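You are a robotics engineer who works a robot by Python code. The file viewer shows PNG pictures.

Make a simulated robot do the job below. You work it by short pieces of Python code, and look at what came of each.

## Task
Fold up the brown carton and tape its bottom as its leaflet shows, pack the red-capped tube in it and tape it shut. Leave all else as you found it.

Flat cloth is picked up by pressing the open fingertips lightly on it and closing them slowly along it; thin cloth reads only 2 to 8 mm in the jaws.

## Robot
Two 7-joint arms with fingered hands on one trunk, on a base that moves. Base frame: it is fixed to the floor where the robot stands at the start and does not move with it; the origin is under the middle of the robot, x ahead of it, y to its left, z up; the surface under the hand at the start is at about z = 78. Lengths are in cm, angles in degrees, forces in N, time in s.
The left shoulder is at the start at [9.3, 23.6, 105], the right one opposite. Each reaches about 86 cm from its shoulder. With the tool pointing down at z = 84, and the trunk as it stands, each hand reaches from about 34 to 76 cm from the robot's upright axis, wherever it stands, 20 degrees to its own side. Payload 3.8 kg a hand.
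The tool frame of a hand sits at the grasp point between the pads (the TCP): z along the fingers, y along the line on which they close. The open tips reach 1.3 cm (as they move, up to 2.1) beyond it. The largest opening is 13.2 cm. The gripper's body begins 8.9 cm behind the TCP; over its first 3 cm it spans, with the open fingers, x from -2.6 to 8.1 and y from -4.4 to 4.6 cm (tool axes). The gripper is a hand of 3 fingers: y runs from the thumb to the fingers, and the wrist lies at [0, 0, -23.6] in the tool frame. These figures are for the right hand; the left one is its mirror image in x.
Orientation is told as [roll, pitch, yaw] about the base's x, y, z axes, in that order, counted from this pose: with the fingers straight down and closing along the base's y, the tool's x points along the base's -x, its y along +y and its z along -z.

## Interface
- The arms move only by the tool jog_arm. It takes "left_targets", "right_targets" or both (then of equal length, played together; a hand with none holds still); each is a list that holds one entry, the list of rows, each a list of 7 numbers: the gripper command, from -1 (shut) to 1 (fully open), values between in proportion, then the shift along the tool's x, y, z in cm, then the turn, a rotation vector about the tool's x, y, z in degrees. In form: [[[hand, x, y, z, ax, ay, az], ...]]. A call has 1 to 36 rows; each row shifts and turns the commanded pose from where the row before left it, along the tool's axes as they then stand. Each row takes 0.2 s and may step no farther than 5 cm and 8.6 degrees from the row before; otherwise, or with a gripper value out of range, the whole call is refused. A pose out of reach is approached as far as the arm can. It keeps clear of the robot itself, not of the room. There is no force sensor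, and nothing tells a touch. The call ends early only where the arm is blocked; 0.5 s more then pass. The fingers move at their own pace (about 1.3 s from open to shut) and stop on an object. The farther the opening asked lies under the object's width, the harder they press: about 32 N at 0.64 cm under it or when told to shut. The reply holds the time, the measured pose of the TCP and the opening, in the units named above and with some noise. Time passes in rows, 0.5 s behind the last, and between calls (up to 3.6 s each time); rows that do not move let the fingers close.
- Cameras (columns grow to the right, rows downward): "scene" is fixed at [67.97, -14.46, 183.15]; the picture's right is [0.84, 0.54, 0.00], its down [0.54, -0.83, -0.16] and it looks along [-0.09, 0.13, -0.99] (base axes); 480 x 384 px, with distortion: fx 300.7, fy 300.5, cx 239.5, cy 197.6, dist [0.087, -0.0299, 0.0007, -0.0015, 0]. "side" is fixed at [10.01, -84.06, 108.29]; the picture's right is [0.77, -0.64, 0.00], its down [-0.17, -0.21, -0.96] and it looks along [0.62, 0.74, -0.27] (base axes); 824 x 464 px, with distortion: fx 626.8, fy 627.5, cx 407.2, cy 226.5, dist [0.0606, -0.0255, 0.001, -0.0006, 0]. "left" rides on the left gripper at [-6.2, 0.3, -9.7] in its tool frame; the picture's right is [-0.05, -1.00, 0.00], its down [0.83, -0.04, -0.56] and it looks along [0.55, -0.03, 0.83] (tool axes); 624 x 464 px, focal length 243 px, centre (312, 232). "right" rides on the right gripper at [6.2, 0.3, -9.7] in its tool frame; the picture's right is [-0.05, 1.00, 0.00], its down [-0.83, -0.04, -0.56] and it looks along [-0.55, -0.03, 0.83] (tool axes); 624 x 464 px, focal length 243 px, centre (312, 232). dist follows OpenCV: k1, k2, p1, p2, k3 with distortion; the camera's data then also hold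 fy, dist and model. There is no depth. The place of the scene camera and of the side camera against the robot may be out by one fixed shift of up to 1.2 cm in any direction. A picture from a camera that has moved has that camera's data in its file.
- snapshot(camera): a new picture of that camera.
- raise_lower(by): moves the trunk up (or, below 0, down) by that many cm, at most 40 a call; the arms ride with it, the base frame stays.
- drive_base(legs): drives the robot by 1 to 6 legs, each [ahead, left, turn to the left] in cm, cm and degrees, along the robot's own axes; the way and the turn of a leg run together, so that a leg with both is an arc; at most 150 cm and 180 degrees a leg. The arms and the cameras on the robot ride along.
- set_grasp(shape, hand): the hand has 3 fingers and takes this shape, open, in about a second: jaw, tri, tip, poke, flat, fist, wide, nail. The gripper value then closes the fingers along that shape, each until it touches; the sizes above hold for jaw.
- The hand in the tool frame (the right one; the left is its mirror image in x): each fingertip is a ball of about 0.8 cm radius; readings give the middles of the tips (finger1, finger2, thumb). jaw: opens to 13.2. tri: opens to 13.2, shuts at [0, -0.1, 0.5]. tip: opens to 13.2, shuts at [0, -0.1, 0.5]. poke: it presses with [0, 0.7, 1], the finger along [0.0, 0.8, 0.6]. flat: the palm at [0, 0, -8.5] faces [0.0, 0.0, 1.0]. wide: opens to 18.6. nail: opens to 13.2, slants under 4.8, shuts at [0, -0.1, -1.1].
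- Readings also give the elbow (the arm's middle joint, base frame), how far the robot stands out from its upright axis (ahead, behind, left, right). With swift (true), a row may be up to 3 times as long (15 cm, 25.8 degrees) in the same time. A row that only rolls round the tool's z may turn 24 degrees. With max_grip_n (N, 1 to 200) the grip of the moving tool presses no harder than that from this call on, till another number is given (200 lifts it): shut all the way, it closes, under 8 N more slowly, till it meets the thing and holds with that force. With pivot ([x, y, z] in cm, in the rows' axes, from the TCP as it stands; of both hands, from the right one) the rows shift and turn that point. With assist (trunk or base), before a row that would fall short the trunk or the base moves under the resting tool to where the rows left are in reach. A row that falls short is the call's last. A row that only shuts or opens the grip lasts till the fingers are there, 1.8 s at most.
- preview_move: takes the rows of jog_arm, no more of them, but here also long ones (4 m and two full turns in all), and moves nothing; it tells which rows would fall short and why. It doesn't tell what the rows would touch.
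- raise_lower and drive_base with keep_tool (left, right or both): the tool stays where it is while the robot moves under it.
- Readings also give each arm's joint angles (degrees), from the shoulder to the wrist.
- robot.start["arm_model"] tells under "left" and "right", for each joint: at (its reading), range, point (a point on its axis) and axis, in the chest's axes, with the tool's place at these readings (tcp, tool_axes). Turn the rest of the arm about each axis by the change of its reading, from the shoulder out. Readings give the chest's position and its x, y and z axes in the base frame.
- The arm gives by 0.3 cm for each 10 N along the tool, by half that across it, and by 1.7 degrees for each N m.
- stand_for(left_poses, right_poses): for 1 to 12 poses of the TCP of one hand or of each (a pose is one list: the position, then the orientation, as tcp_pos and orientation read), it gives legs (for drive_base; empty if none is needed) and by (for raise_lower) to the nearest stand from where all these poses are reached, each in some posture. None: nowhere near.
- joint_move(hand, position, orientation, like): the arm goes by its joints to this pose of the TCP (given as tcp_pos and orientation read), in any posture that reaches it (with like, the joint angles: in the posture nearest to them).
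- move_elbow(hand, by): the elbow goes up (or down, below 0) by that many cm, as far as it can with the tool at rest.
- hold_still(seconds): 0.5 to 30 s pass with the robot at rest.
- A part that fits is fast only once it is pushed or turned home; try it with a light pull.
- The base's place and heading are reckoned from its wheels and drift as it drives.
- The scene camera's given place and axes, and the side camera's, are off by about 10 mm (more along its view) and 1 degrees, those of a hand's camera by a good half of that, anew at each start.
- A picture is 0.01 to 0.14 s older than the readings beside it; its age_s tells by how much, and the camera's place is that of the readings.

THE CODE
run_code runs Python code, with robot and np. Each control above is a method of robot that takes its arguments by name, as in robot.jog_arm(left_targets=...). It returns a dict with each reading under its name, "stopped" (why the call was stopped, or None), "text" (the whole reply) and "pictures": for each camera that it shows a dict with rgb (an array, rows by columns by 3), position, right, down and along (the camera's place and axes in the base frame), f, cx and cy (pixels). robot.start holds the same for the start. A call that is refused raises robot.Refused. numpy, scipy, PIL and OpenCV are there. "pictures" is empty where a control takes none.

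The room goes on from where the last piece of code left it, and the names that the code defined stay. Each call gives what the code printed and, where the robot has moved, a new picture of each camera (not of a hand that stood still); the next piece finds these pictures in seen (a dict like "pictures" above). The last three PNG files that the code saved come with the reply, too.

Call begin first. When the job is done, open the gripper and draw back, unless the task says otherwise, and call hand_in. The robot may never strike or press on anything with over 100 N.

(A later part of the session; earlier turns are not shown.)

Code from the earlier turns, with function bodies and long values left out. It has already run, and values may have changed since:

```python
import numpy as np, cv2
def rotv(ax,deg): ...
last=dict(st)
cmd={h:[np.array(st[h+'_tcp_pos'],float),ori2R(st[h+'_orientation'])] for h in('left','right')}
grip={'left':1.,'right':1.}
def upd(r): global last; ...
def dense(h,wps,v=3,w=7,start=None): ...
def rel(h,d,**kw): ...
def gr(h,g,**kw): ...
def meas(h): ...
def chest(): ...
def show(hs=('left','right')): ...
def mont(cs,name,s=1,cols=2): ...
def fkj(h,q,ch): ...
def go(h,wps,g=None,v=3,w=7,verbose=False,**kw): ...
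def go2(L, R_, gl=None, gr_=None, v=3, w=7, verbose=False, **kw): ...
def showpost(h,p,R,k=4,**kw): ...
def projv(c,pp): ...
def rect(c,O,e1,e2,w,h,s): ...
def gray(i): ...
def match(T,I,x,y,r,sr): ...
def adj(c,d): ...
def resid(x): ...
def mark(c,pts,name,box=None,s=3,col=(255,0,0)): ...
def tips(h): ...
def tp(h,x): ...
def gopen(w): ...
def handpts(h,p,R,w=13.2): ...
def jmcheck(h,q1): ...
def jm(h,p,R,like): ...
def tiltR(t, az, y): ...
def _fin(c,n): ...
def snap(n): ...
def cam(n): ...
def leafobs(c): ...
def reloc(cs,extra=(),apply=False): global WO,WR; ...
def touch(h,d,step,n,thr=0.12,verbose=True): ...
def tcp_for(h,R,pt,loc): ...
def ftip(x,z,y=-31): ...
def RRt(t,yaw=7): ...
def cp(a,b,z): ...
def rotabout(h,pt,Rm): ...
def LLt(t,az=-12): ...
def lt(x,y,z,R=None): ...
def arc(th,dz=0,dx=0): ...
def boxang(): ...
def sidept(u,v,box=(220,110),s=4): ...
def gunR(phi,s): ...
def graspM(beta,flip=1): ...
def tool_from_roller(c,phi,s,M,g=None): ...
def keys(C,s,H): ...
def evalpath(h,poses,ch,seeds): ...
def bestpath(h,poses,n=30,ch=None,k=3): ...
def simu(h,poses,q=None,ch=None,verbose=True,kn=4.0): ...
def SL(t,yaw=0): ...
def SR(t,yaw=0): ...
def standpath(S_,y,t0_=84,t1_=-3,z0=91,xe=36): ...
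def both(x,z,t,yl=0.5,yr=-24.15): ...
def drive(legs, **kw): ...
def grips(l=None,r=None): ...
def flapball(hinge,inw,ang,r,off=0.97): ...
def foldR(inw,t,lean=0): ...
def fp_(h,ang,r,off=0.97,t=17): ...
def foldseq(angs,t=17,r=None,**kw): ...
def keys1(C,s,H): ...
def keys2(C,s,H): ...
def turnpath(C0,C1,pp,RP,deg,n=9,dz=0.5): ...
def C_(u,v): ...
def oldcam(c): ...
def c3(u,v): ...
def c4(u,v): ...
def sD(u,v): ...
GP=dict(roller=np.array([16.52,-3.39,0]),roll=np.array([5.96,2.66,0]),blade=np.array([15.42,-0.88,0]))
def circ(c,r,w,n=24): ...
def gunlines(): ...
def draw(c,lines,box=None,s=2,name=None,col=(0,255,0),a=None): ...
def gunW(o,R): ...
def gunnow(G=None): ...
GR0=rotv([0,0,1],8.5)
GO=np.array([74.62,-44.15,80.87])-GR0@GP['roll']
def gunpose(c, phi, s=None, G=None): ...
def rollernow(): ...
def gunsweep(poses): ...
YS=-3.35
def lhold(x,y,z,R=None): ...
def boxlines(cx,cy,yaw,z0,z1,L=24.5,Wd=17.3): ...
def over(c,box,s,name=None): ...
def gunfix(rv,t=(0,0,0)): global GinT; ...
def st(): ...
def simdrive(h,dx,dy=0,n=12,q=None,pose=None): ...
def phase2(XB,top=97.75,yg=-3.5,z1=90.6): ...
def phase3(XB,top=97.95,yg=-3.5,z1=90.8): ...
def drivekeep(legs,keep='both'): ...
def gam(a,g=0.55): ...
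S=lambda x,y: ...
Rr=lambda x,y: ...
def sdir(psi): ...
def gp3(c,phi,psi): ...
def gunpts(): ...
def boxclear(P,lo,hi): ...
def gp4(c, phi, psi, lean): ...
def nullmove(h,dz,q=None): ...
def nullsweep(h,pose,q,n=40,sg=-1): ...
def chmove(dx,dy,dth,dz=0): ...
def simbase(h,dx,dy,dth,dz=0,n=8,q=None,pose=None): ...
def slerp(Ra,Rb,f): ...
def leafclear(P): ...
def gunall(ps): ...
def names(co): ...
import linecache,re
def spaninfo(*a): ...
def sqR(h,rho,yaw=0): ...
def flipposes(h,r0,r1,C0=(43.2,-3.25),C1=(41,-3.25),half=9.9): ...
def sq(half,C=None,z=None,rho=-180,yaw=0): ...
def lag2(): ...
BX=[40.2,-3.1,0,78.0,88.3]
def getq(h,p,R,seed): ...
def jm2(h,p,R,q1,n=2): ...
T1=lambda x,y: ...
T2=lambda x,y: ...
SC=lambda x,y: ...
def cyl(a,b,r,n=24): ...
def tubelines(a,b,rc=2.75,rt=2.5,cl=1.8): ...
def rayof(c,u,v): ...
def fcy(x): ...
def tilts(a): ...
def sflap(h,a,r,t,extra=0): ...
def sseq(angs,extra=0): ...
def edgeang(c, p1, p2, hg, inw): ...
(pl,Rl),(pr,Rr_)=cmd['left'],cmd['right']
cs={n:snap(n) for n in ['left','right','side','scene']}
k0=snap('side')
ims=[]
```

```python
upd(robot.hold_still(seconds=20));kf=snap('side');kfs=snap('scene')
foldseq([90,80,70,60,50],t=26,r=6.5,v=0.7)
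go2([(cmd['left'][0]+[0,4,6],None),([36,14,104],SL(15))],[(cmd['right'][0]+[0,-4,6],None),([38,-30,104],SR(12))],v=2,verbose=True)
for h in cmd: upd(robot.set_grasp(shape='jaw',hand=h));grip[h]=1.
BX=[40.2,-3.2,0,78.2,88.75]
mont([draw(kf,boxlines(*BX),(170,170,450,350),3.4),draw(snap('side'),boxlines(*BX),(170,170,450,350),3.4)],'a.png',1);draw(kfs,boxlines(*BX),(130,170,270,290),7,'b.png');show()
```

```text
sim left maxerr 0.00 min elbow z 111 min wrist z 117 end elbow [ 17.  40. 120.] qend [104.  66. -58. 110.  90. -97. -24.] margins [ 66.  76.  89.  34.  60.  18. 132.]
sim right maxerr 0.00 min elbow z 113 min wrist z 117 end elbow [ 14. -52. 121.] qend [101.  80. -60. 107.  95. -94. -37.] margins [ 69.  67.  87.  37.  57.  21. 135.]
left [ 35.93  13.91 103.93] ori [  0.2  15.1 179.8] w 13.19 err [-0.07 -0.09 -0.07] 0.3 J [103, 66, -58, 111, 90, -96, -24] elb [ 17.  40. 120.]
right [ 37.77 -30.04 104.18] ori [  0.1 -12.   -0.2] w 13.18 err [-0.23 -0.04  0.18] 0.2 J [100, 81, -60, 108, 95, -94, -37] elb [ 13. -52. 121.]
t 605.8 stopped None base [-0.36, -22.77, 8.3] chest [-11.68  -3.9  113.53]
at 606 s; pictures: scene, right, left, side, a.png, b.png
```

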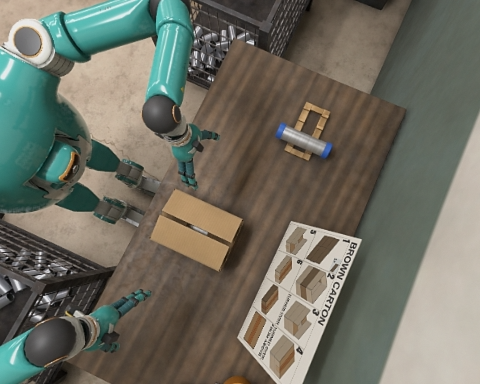

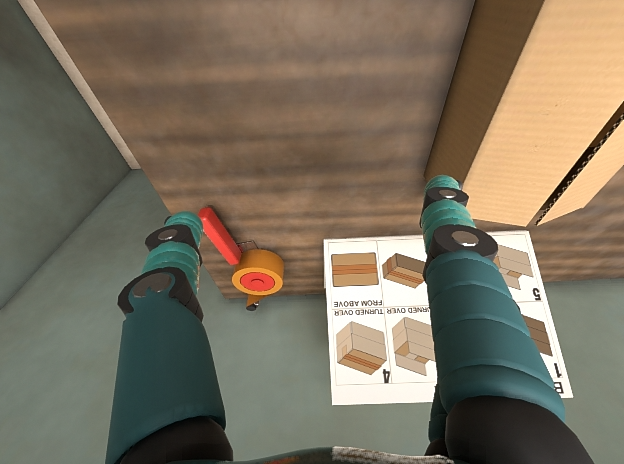

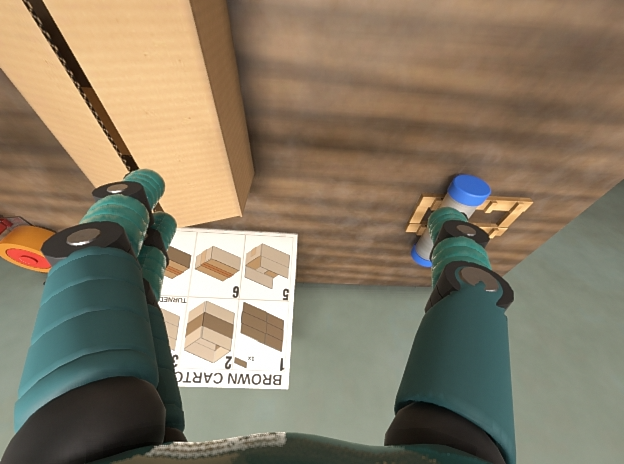

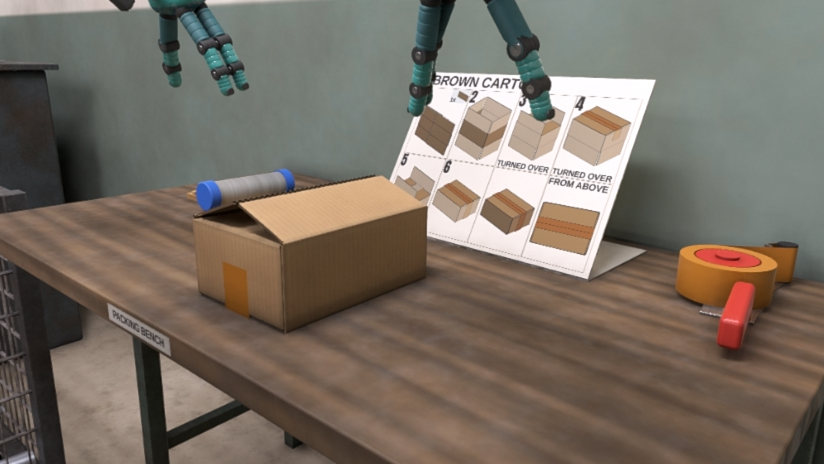

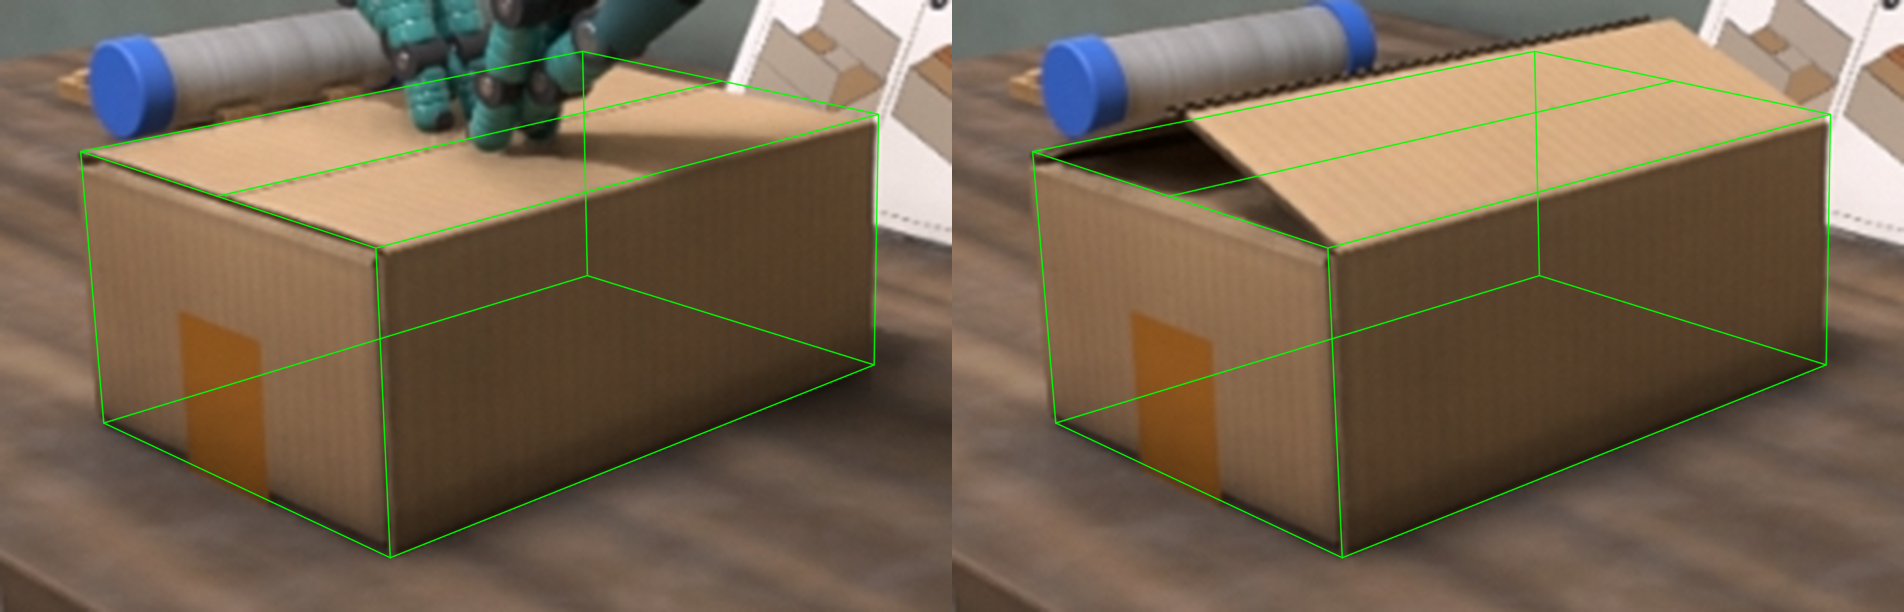

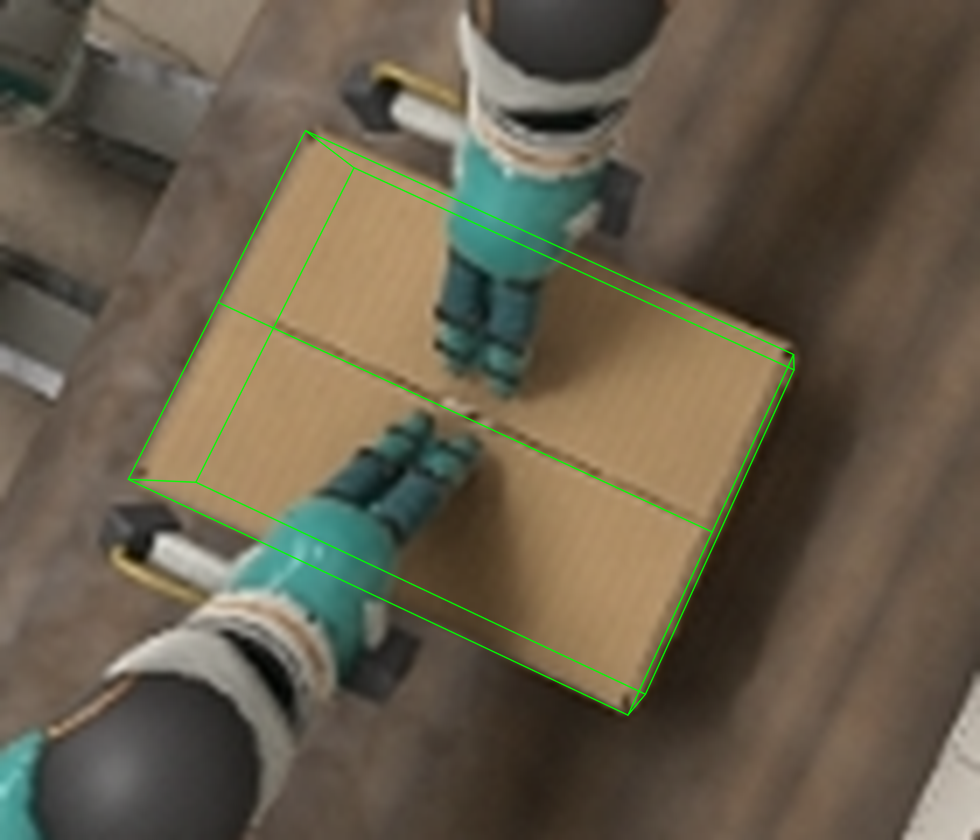

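```python
BX=[40.2,-3.15,0.3,78.2,88.62]
go2([(np.array([24,22,104.]),SL(15))],[(np.array([36,-34,102.]),SR(16))],v=3,verbose=True)
drive([[16,-6,0]]);show()
cs={n:snap(n) for n in ['left','right']};reloc([cs['left'],cs['right']],apply=True)
GO1=GO+[-1.0,0.3,0];GR1=GR0
Mg=graspM(16);pg=GO1+GR1@(GP['roll']-Mg@np.array([0,0,0.45]));Rgr=GR1@Mg
go('right',[(pg+[-5,0,12],Rgr),(pg+[0,0,7],Rgr)],v=2,verbose=True);c0=snap('right');c1=snap('side')
draw(c0,gunW(GO1,GR1),(130,0,500,380),2.6,'a.png');draw(c1,gunW(GO1,GR1),(620,170,824,370),4.5,'b.png');
```

```text
sim left maxerr 0.00 min elbow z 120 min wrist z 127 end elbow [  5.  49. 122.] qend [ 97.  92. -50. 136. 101. -91. -22.] margins [ 68.  55.  90.   8.  63.  19. 150.]
sim right maxerr 0.00 min elbow z 121 min wrist z 125 end elbow [  9. -55. 121.] qend [ 94.  91. -59. 116.  93. -85. -39.] margins [ 71.  56.  87.  28.  70.  23. 133.]
left [ 39.98  16.33 104.12] ori [  0.1  15.1 179.6] w 13.19 err [0. 0. 0.] 0.0 J [95, 92, -48, 136, 101, -91, -22] elb [ 21.  43. 122.]
right [ 51.7  -39.92 102.27] ori [  0.1 -16.   -0.2] w 13.18 err [0. 0. 0.] 0.0 J [94, 91, -58, 116, 93, -86, -39] elb [ 24. -61. 121.]
t 609.5 stopped None base [15.89, -26.57, 8.0] chest [  4.19  -9.66 113.55]
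reloc n 55 dx,dy,dyaw,dz [ 0.02  0.01 -0.06  0.09] res 0.52
sim right maxerr 0.00 min elbow z 112 min wrist z 111 end elbow [ 37. -49. 112.] qend [ 91.  56. -65.  49.  86. -72. -84.] margins [77. 57. 82. 32. 72. 31. 88.]
at 613 s; pictures: scene, right, left, side, a.png, b.png
```

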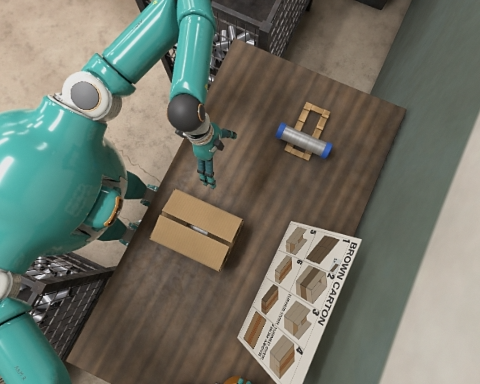

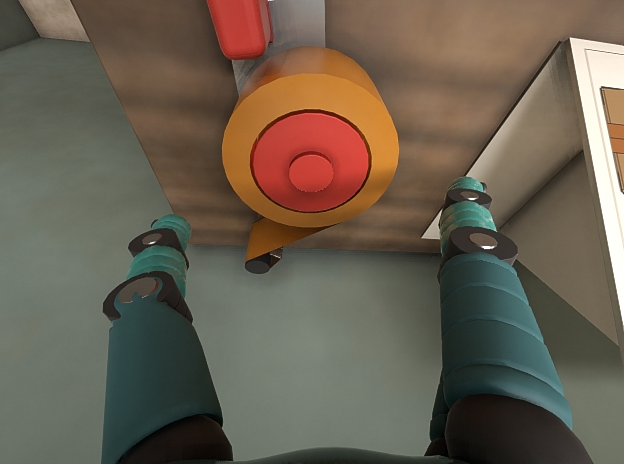

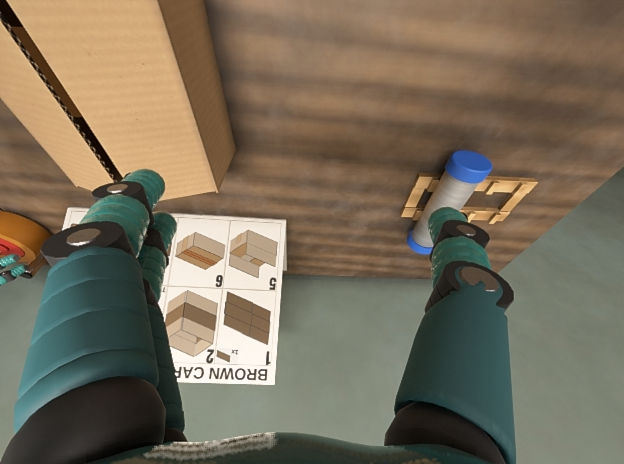

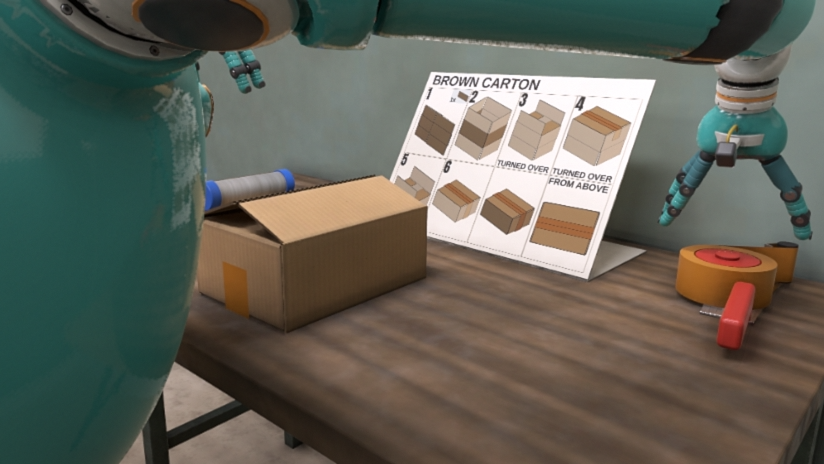

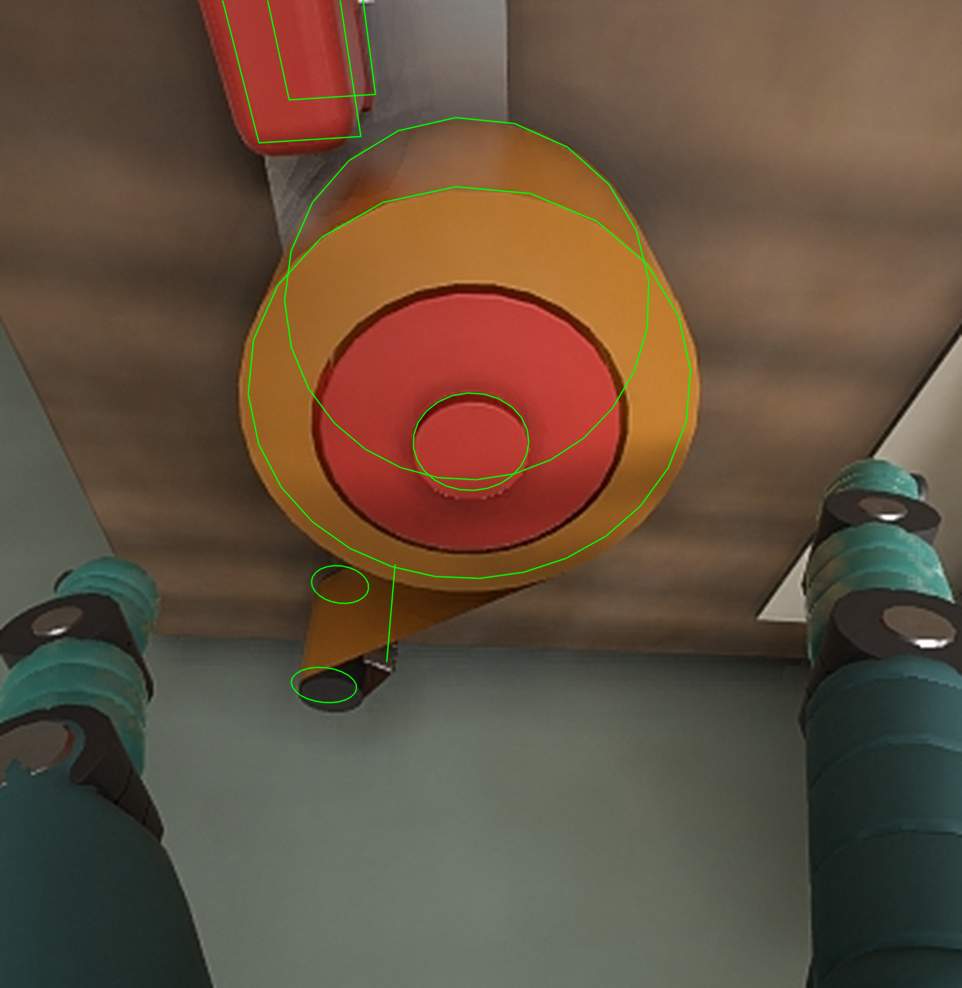

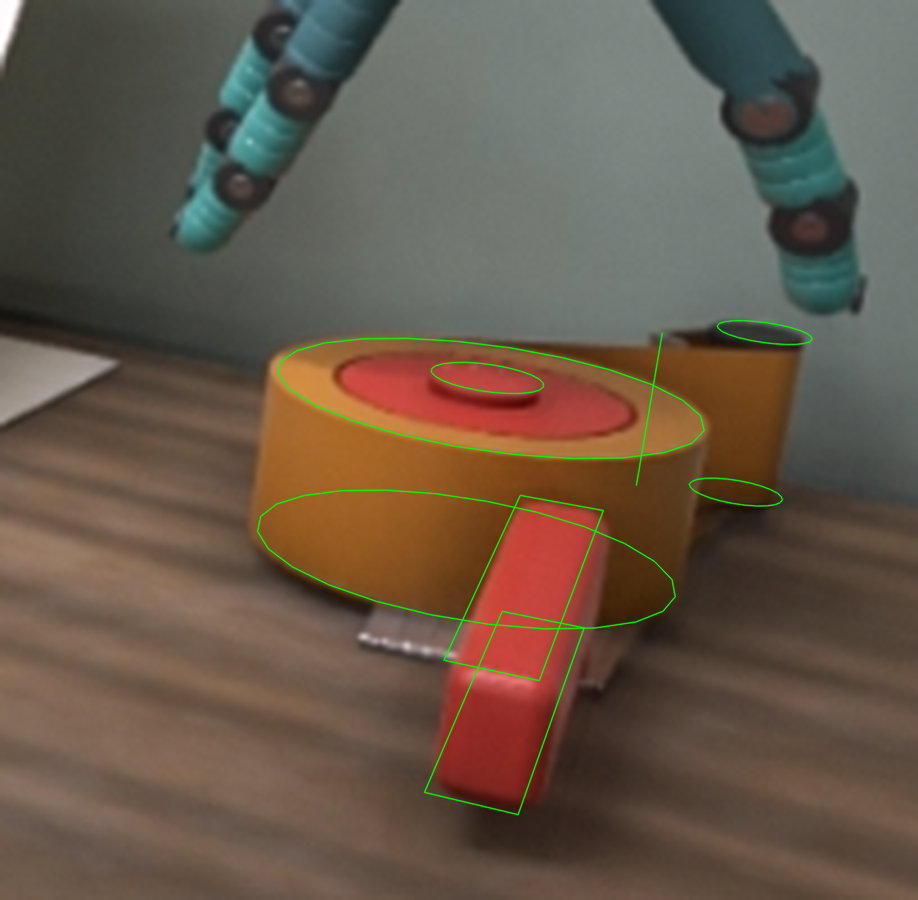

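```python
rc=GO1+GR0@GP['roll']+[0.15,0,0];GR1=rotv([0,0,1],9.6);GO1=rc-GR1@GP['roll']
pg=GO1+GR1@(GP['roll']-Mg@np.array([0,0,0.45]))+[0,0,-0.2];Rgr=GR1@Mg
go('right',[(pg+[0,0,2],Rgr)],v=1.2,verbose=True);go('right',[(pg,Rgr)],v=.6);show(['right'])
e=meas('right')[0]-cmd['right'][0]
if np.abs(e).max()>0.25: go('right',[(pg-e,Rgr)],v=.4);show(['right'])
gr('right',-1,max_grip_n=200);show(['right']);print(last['right_fingertips'])
p,R=meas('right');GinT=(R.T@(GO1-p),R.T@GR1);G_orig2=GinT
c0=snap('right');p,R=cmd['right']
go('right',[(p+[-0.5,0,2],R),(p+[-3,0,7],R)],v=1);show(['right'])
c1=snap('right');c2=snap('side')
mont([over(c0,(100,20,520,440),2),over(c1,(100,20,520,440),2)],'a.png',1);over(c2,(560,100,824,330),4,'b.png');
```

```text
sim right maxerr 0.02 min elbow z 110 min wrist z 106 end elbow [ 38. -48. 110.] qend [ 87.  53. -65.  45.  85. -67. -87.] margins [80. 76. 82. 43. 79. 44. 85.]
right [ 73.87 -43.77  81.05] ori [  0.  -16.1   9.7] w 13.18 err [ 0.22  0.11 -0.05] 0.1 J [85, 51, -64, 43, 84, -66, -88] elb [ 38. -47. 108.]
t 615.3 stopped None base [15.92, -26.57, 8.0] chest [  4.28  -9.62 113.57]
right [ 73.9  -43.76  81.08] ori [  0.1 -16.2   9.5] w 9.98 err [ 0.25  0.11 -0.02] 0.2 J [85, 51, -64, 42, 84, -66, -88] elb [ 38. -47. 108.]
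t 617.0 stopped None base [15.92, -26.57, 8.0] chest [  4.29  -9.61 113.58]
[[1.21, 5.65, 0.49], [-1.12, 5.7, 0.48], [0.06, -6.02, 0.51]]
right [ 70.68 -43.75  87.88] ori [ -0.1 -15.9   9.6] w 9.7 err [ 0.03  0.12 -0.22] 0.1 J [87, 62, -64, 62, 84, -72, -79] elb [ 35. -53. 112.]
t 619.3 stopped None base [15.91, -26.57, 8.0] chest [  4.26  -9.57 113.68]
at 619 s; pictures: scene, right, side, a.png, b.png
```

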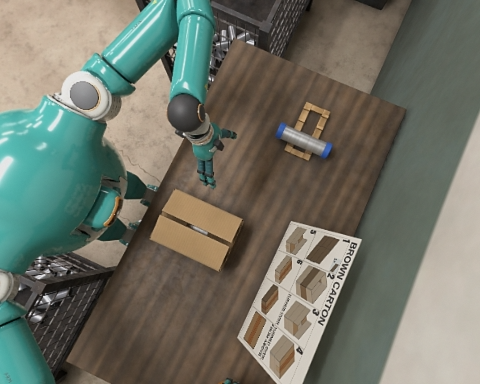

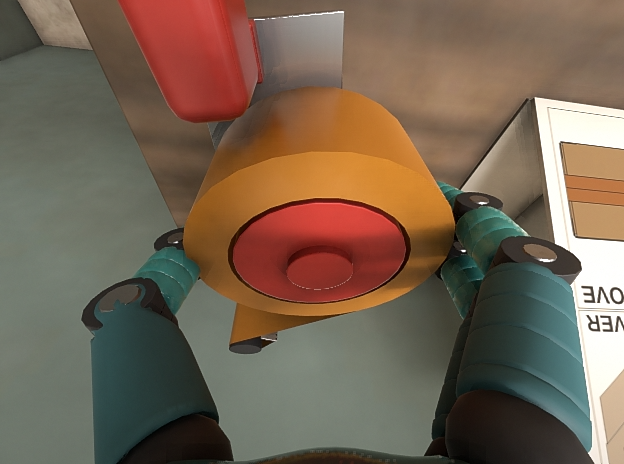

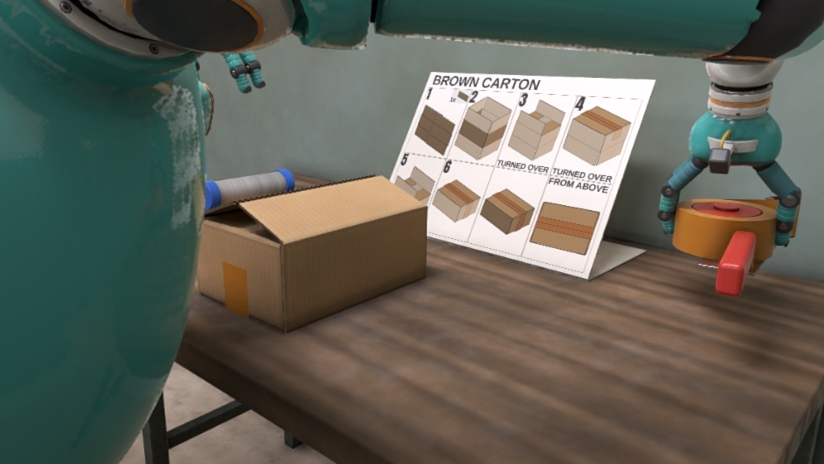

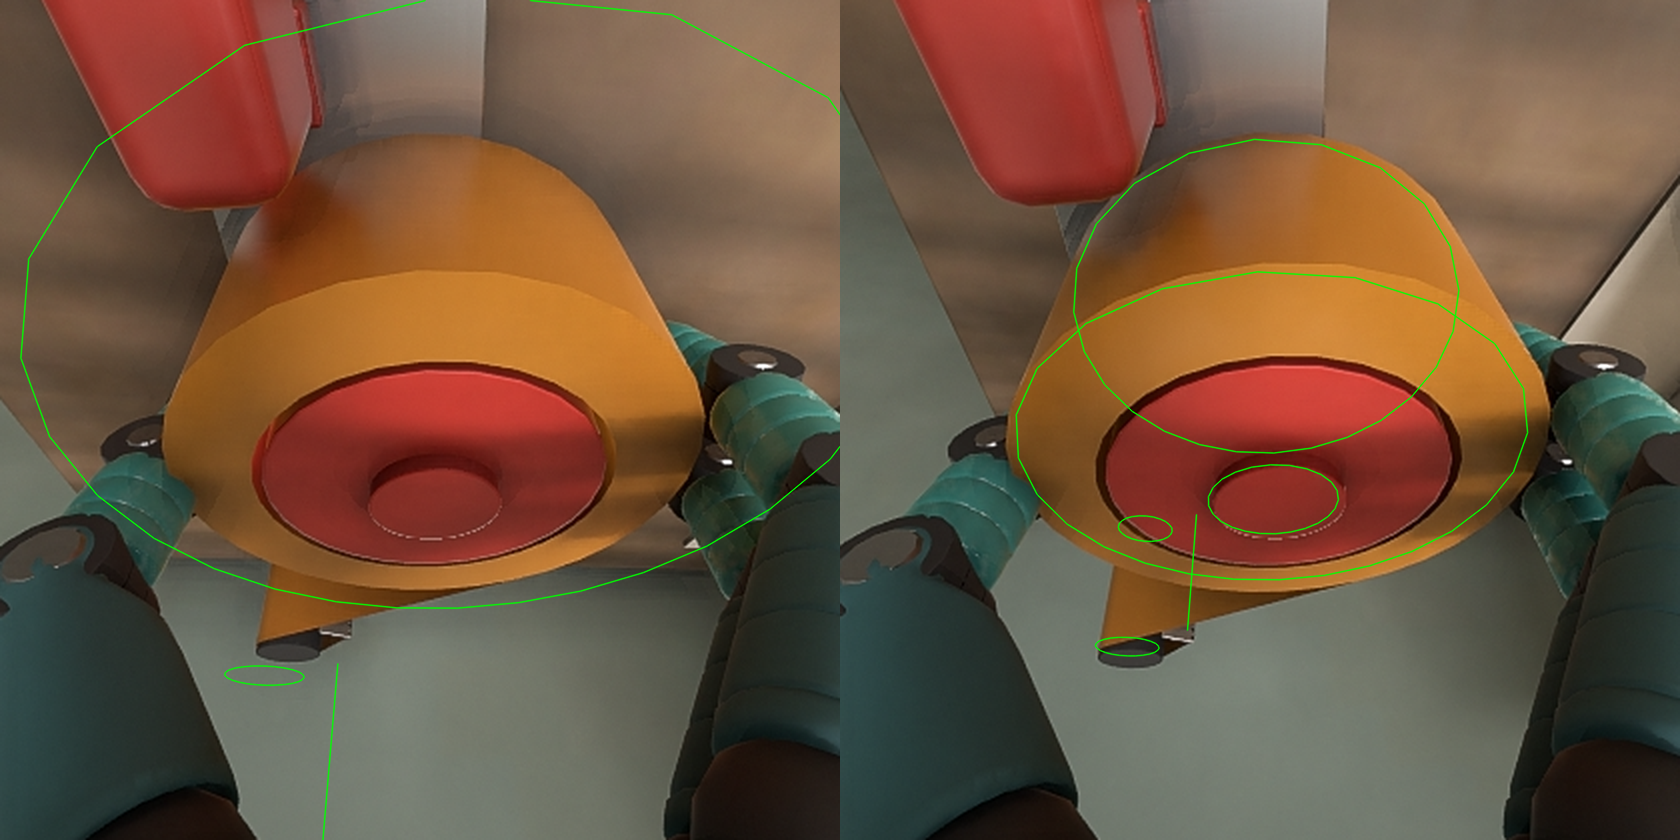

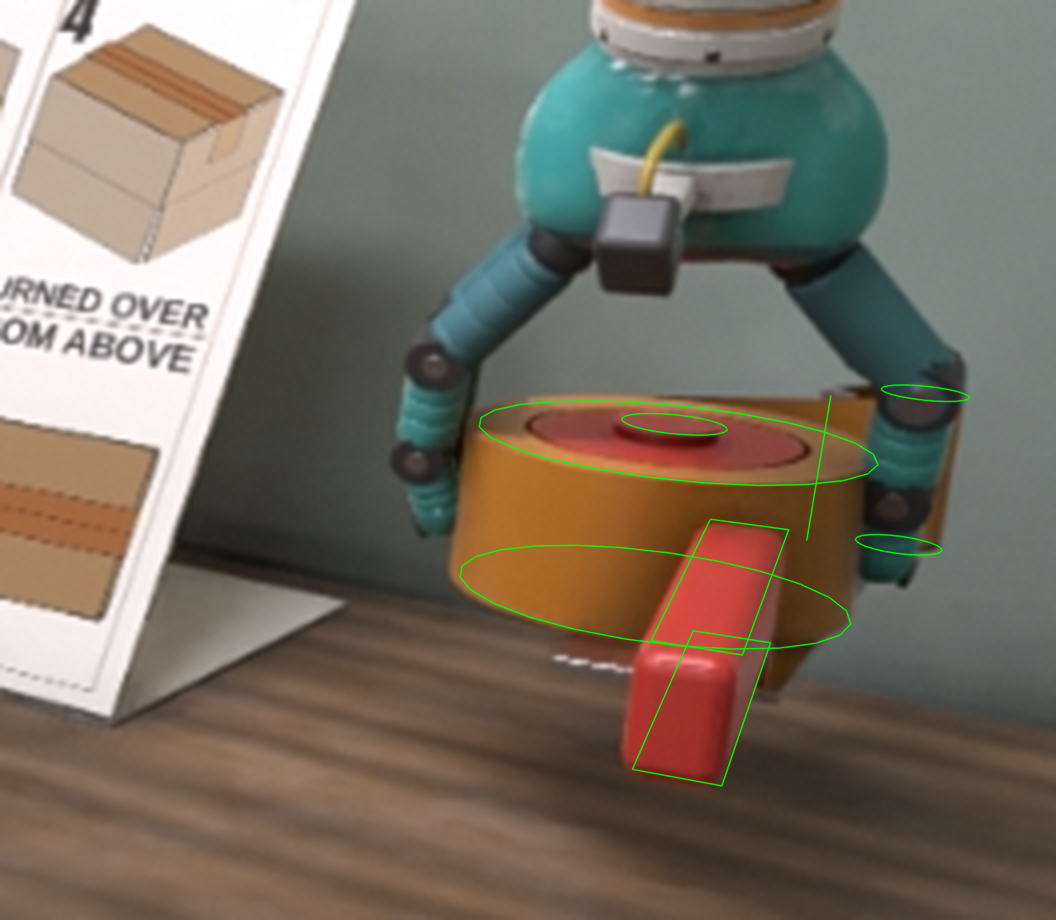

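```python
XA,XB,ZT=52.45,27.95,88.62;YG=-3.15
ch=chest()
def chat(dx,dy=0,dz=0): return (ch[0]+[dx,dy,dz],ch[1])
def simride(h,q,pose,c0,c1,n=8):
    for k in range(1,n+1):
        o=simu(h,[pose],q=q,ch=(c0[0]+(c1[0]-c0[0])*k/n,c0[1]),verbose=False);q=o['q']
    return o
Rv=gunpose([50,-20,100],270)[1];Rc=cmd['right'][1]
w0=[(np.array([58,-43,96.]),Rc),(np.array([54,-33,102.]),slerp(Rc,Rv,.5)),(np.array([55,-22,105.]),Rv),gunpose([XA+2.2,YG,ZT+5],275)]
ps=dense('right',w0,3,6);o=simu('right',ps);P=gunall(ps);print('leaflet',leafclear(P),'box',boxclear(P,np.array([XB,-12,78]),np.array([XA,5.5,92])))
w1=[gunpose([XA+2.2,YG,ZT-5.9],275),gunpose([XA+1.2,YG,ZT-5.9],275),gunpose([XA+1.2,YG,ZT+1.2],275),gunpose([XA-9.5,YG,ZT+1.2],269)]
ps=dense('right',w1,2,4,start=w0[-1]);o1=simu('right',ps,q=o['q']);print('leaflet',leafclear(gunall(ps)))
o2=simride('right',o1['q'],w1[-1],ch,chat(-16));print(o2['q'].round(0),o2['err'])
w2=[gunpose([XB+7.4,YG,ZT+1.2],250)];o2=simu('right',dense('right',w2,2,4,start=w1[-1]),q=o2['q'],ch=chat(-16))
o3=simride('right',o2['q'],w2[-1],chat(-16),chat(-28));print(o3['q'].round(0),o3['err'])
w3=[gunpose([XB+3.5,YG,ZT+1.2],232),gunpose([XB+1,YG,ZT+1.2],220),gunpose([XB-1.2,YG,ZT-.5],213),gunpose([XB-1.2,YG,ZT-5.7],213),gunpose([XB-1.5,YG,ZT-5.5],239)]
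ps=dense('right',w3,2,4,start=w2[-1]);o3=simu('right',ps,q=o3['q'],ch=chat(-28));P=gunall(ps);print(P.min(0),o3['el'][::4].round(0))
H=np.concatenate([handpts('right',p,R,9.6) for p,R in ps]);print('hand min z',H[:,2].min())
```

```text
sim right maxerr 0.00 min elbow z 109 min wrist z 110 end elbow [ 39. -45. 109.] qend [ 87.  46. -57.  73. 143. -50.  25.] margins [80. 61. 84. 42.  8. 24. 98.]
leaflet 9.722207223353777 box 0.775339620463825
sim right maxerr 0.00 min elbow z 102 min wrist z 99 end elbow [ 35. -52. 108.] qend [ 78.  59. -61. 109. 132. -27.  33.] margins [ 84.  62.  86.  35.  22.  64. 139.]
leaflet 6.274510874965213
[ 85.  40. -54.  62. 140. -54.  15.] 0.0020918672782034922
sim right maxerr 0.00 min elbow z 106 min wrist z 107 end elbow [ 19. -51. 107.] qend [ 78.  57. -57. 104. 127. -28.  18.] margins [ 87.  66.  90.  40.  26.  66. 154.]
[ 83.  41. -50.  68. 134. -48.   2.] 0.0007767372813812201
sim right maxerr 0.01 min elbow z 99 min wrist z 97 end elbow [  6. -50. 101.] qend [ 68.  51. -53. 100. 122. -26.   2.] margins [ 89.  67.  82.  26.  32.  71. 160.]
[ 3.84 -5.85 81.46] [[ 10. -45. 105.]
 [  8. -50. 105.]
 [  5. -53. 105.]
 [  3. -53. 101.]
 [  4. -52. 100.]
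 [  6. -50. 101.]]
hand min z 88.16537209001876
at 619 s; pictures: none, as the robot has not moved
```

```python
go('right',w0[:2],v=2.5,w=5)
drive([[-3,0,0]])
cs={n:snap(n) for n in ['left','right']};reloc([cs['left'],cs['right']],apply=True)
gr('left',gopen(5.5));YS=-3.15
go('left',[lhold(35.5,6,100),lhold(34.8,YS,95)],v=2.5,verbose=True);print(tips('left'))
go('left',[lhold(34.8,YS,ZT+0.75)],v=0.6);print(tips('left'),meas('left')[0]-cmd['left'][0])
for i in range(3):
    if (meas('left')[0]-cmd['left'][0])[2]>0.55: break
    rel('left',[0,0,-0.22]);print(tips('left').ravel(),meas('left')[0]-cmd['left'][0],last['left_width'])
cs={n:snap(n) for n in ['left','side']}
draw(cs['side'],boxlines(*BX),(170,120,450,350),3.4,'a.png');draw(cs['left'],boxlines(*BX),None,1.7,'b.png');
```

```text
Traceback (most recent call last):
  File "code175", line 3, in <module>
    cs={n:snap(n) for n in ['left','right']};reloc([cs['left'],cs['right']],apply=True)
          ~~~~^^^
  File "code28", line 7, in snap
    def snap(n): return _fin(robot.snapshot(camera=n)['pictures'][n],n)
                        ~~~~^^^^^^^^^^^^^^^^^^^^^^^^^^^^^^^^^^^^^^^^^^^
  File "code28", line 6, in _fin
    d=camW(c);d['name']=n;d['tool']=meas(n);return adj(d,CAL[n])
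                                                   ~~~^^^^^^^^^^
  File "code21", line 38, in adj
    c=dict(c);M=Rc(c).T;c['position']=np.array(c['position'])+M@d[:3];M=M@Rot.from_rotvec(np.radians(d[3:])).as_matrix()
                ~~^^^
TypeError: 'numpy.ndarray' object is not callable
at 625 s; pictures: scene, right, left, side
```

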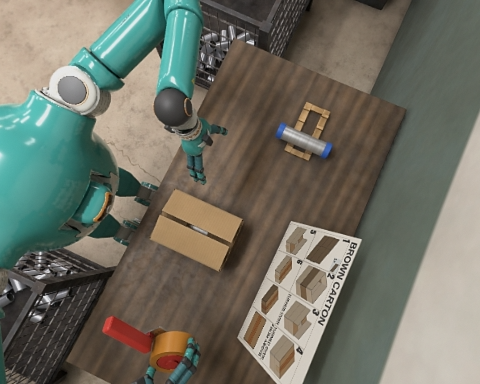

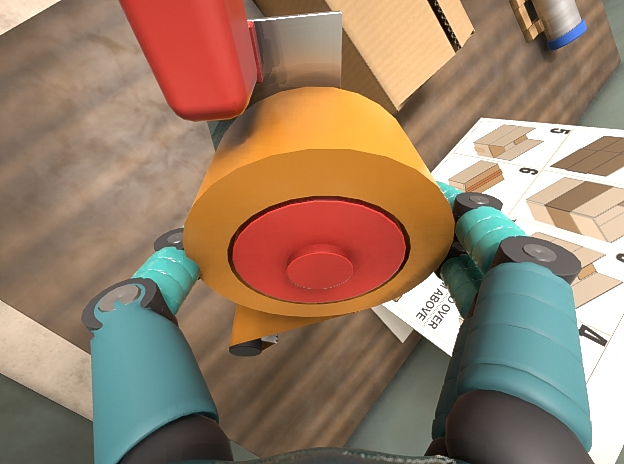

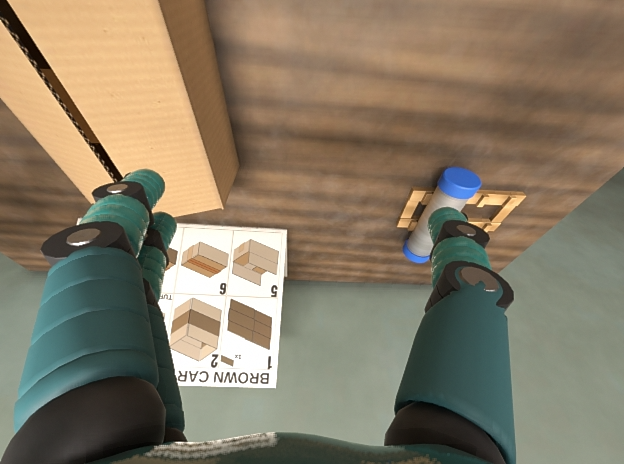

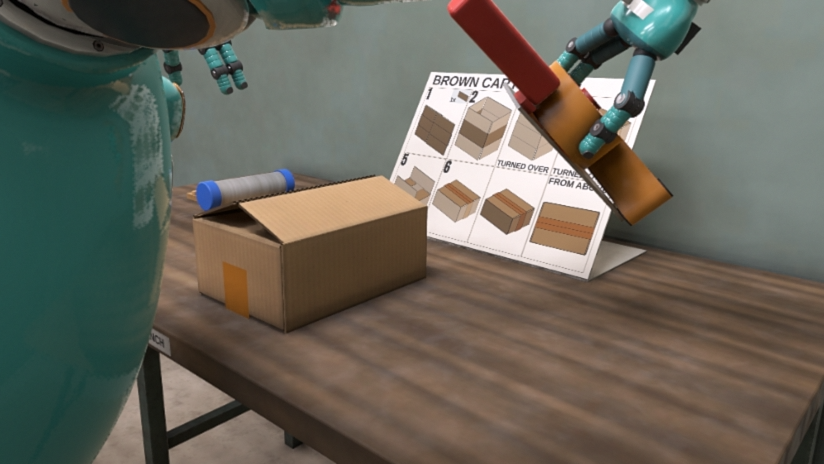

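```python
import ast
ks=sorted([k for k in linecache.cache if k.startswith('code')],key=lambda s:int(re.sub(r'\D','',s) or 0));defs={}
for k in ks:
    src=''.join(linecache.getlines(k))
    try: tree=ast.parse(src)
    except Exception: continue
    for nd in tree.body:
        if isinstance(nd,ast.FunctionDef): defs[nd.name]=ast.get_source_segment(src,nd)
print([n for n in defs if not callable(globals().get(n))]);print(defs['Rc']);exec(defs['Rc'])
cs={n:snap(n) for n in ['left','right']};reloc([cs['left'],cs['right']],apply=True)
gr('left',gopen(5.5));YS=-3.15
go('left',[lhold(35.5,6,100),lhold(34.8,YS,95)],v=2.5,verbose=True);print(tips('left'))
go('left',[lhold(34.8,YS,ZT+0.75)],v=0.6);print(tips('left'),meas('left')[0]-cmd['left'][0])
for i in range(3):
    if (meas('left')[0]-cmd['left'][0])[2]>0.55: break
    rel('left',[0,0,-0.22]);print(tips('left').ravel(),meas('left')[0]-cmd['left'][0],last['left_width'])
cs={n:snap(n) for n in ['left','side']}
draw(cs['side'],boxlines(*BX),(170,120,450,350),3.4,'a.png');draw(cs['left'],boxlines(*BX),None,1.7,'b.png');
```

```text
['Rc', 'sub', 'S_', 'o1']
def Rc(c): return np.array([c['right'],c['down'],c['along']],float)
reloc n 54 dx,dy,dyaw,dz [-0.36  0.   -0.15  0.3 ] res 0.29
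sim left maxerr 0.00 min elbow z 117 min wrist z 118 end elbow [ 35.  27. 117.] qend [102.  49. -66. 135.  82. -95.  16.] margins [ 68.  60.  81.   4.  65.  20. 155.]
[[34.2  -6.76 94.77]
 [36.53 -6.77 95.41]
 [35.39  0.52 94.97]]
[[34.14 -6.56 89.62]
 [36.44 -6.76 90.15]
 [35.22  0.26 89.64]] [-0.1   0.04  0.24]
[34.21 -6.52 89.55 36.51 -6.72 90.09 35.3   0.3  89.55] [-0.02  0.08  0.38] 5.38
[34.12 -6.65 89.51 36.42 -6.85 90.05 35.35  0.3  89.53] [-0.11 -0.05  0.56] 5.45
at 634 s; pictures: scene, left, side, a.png, b.png
```

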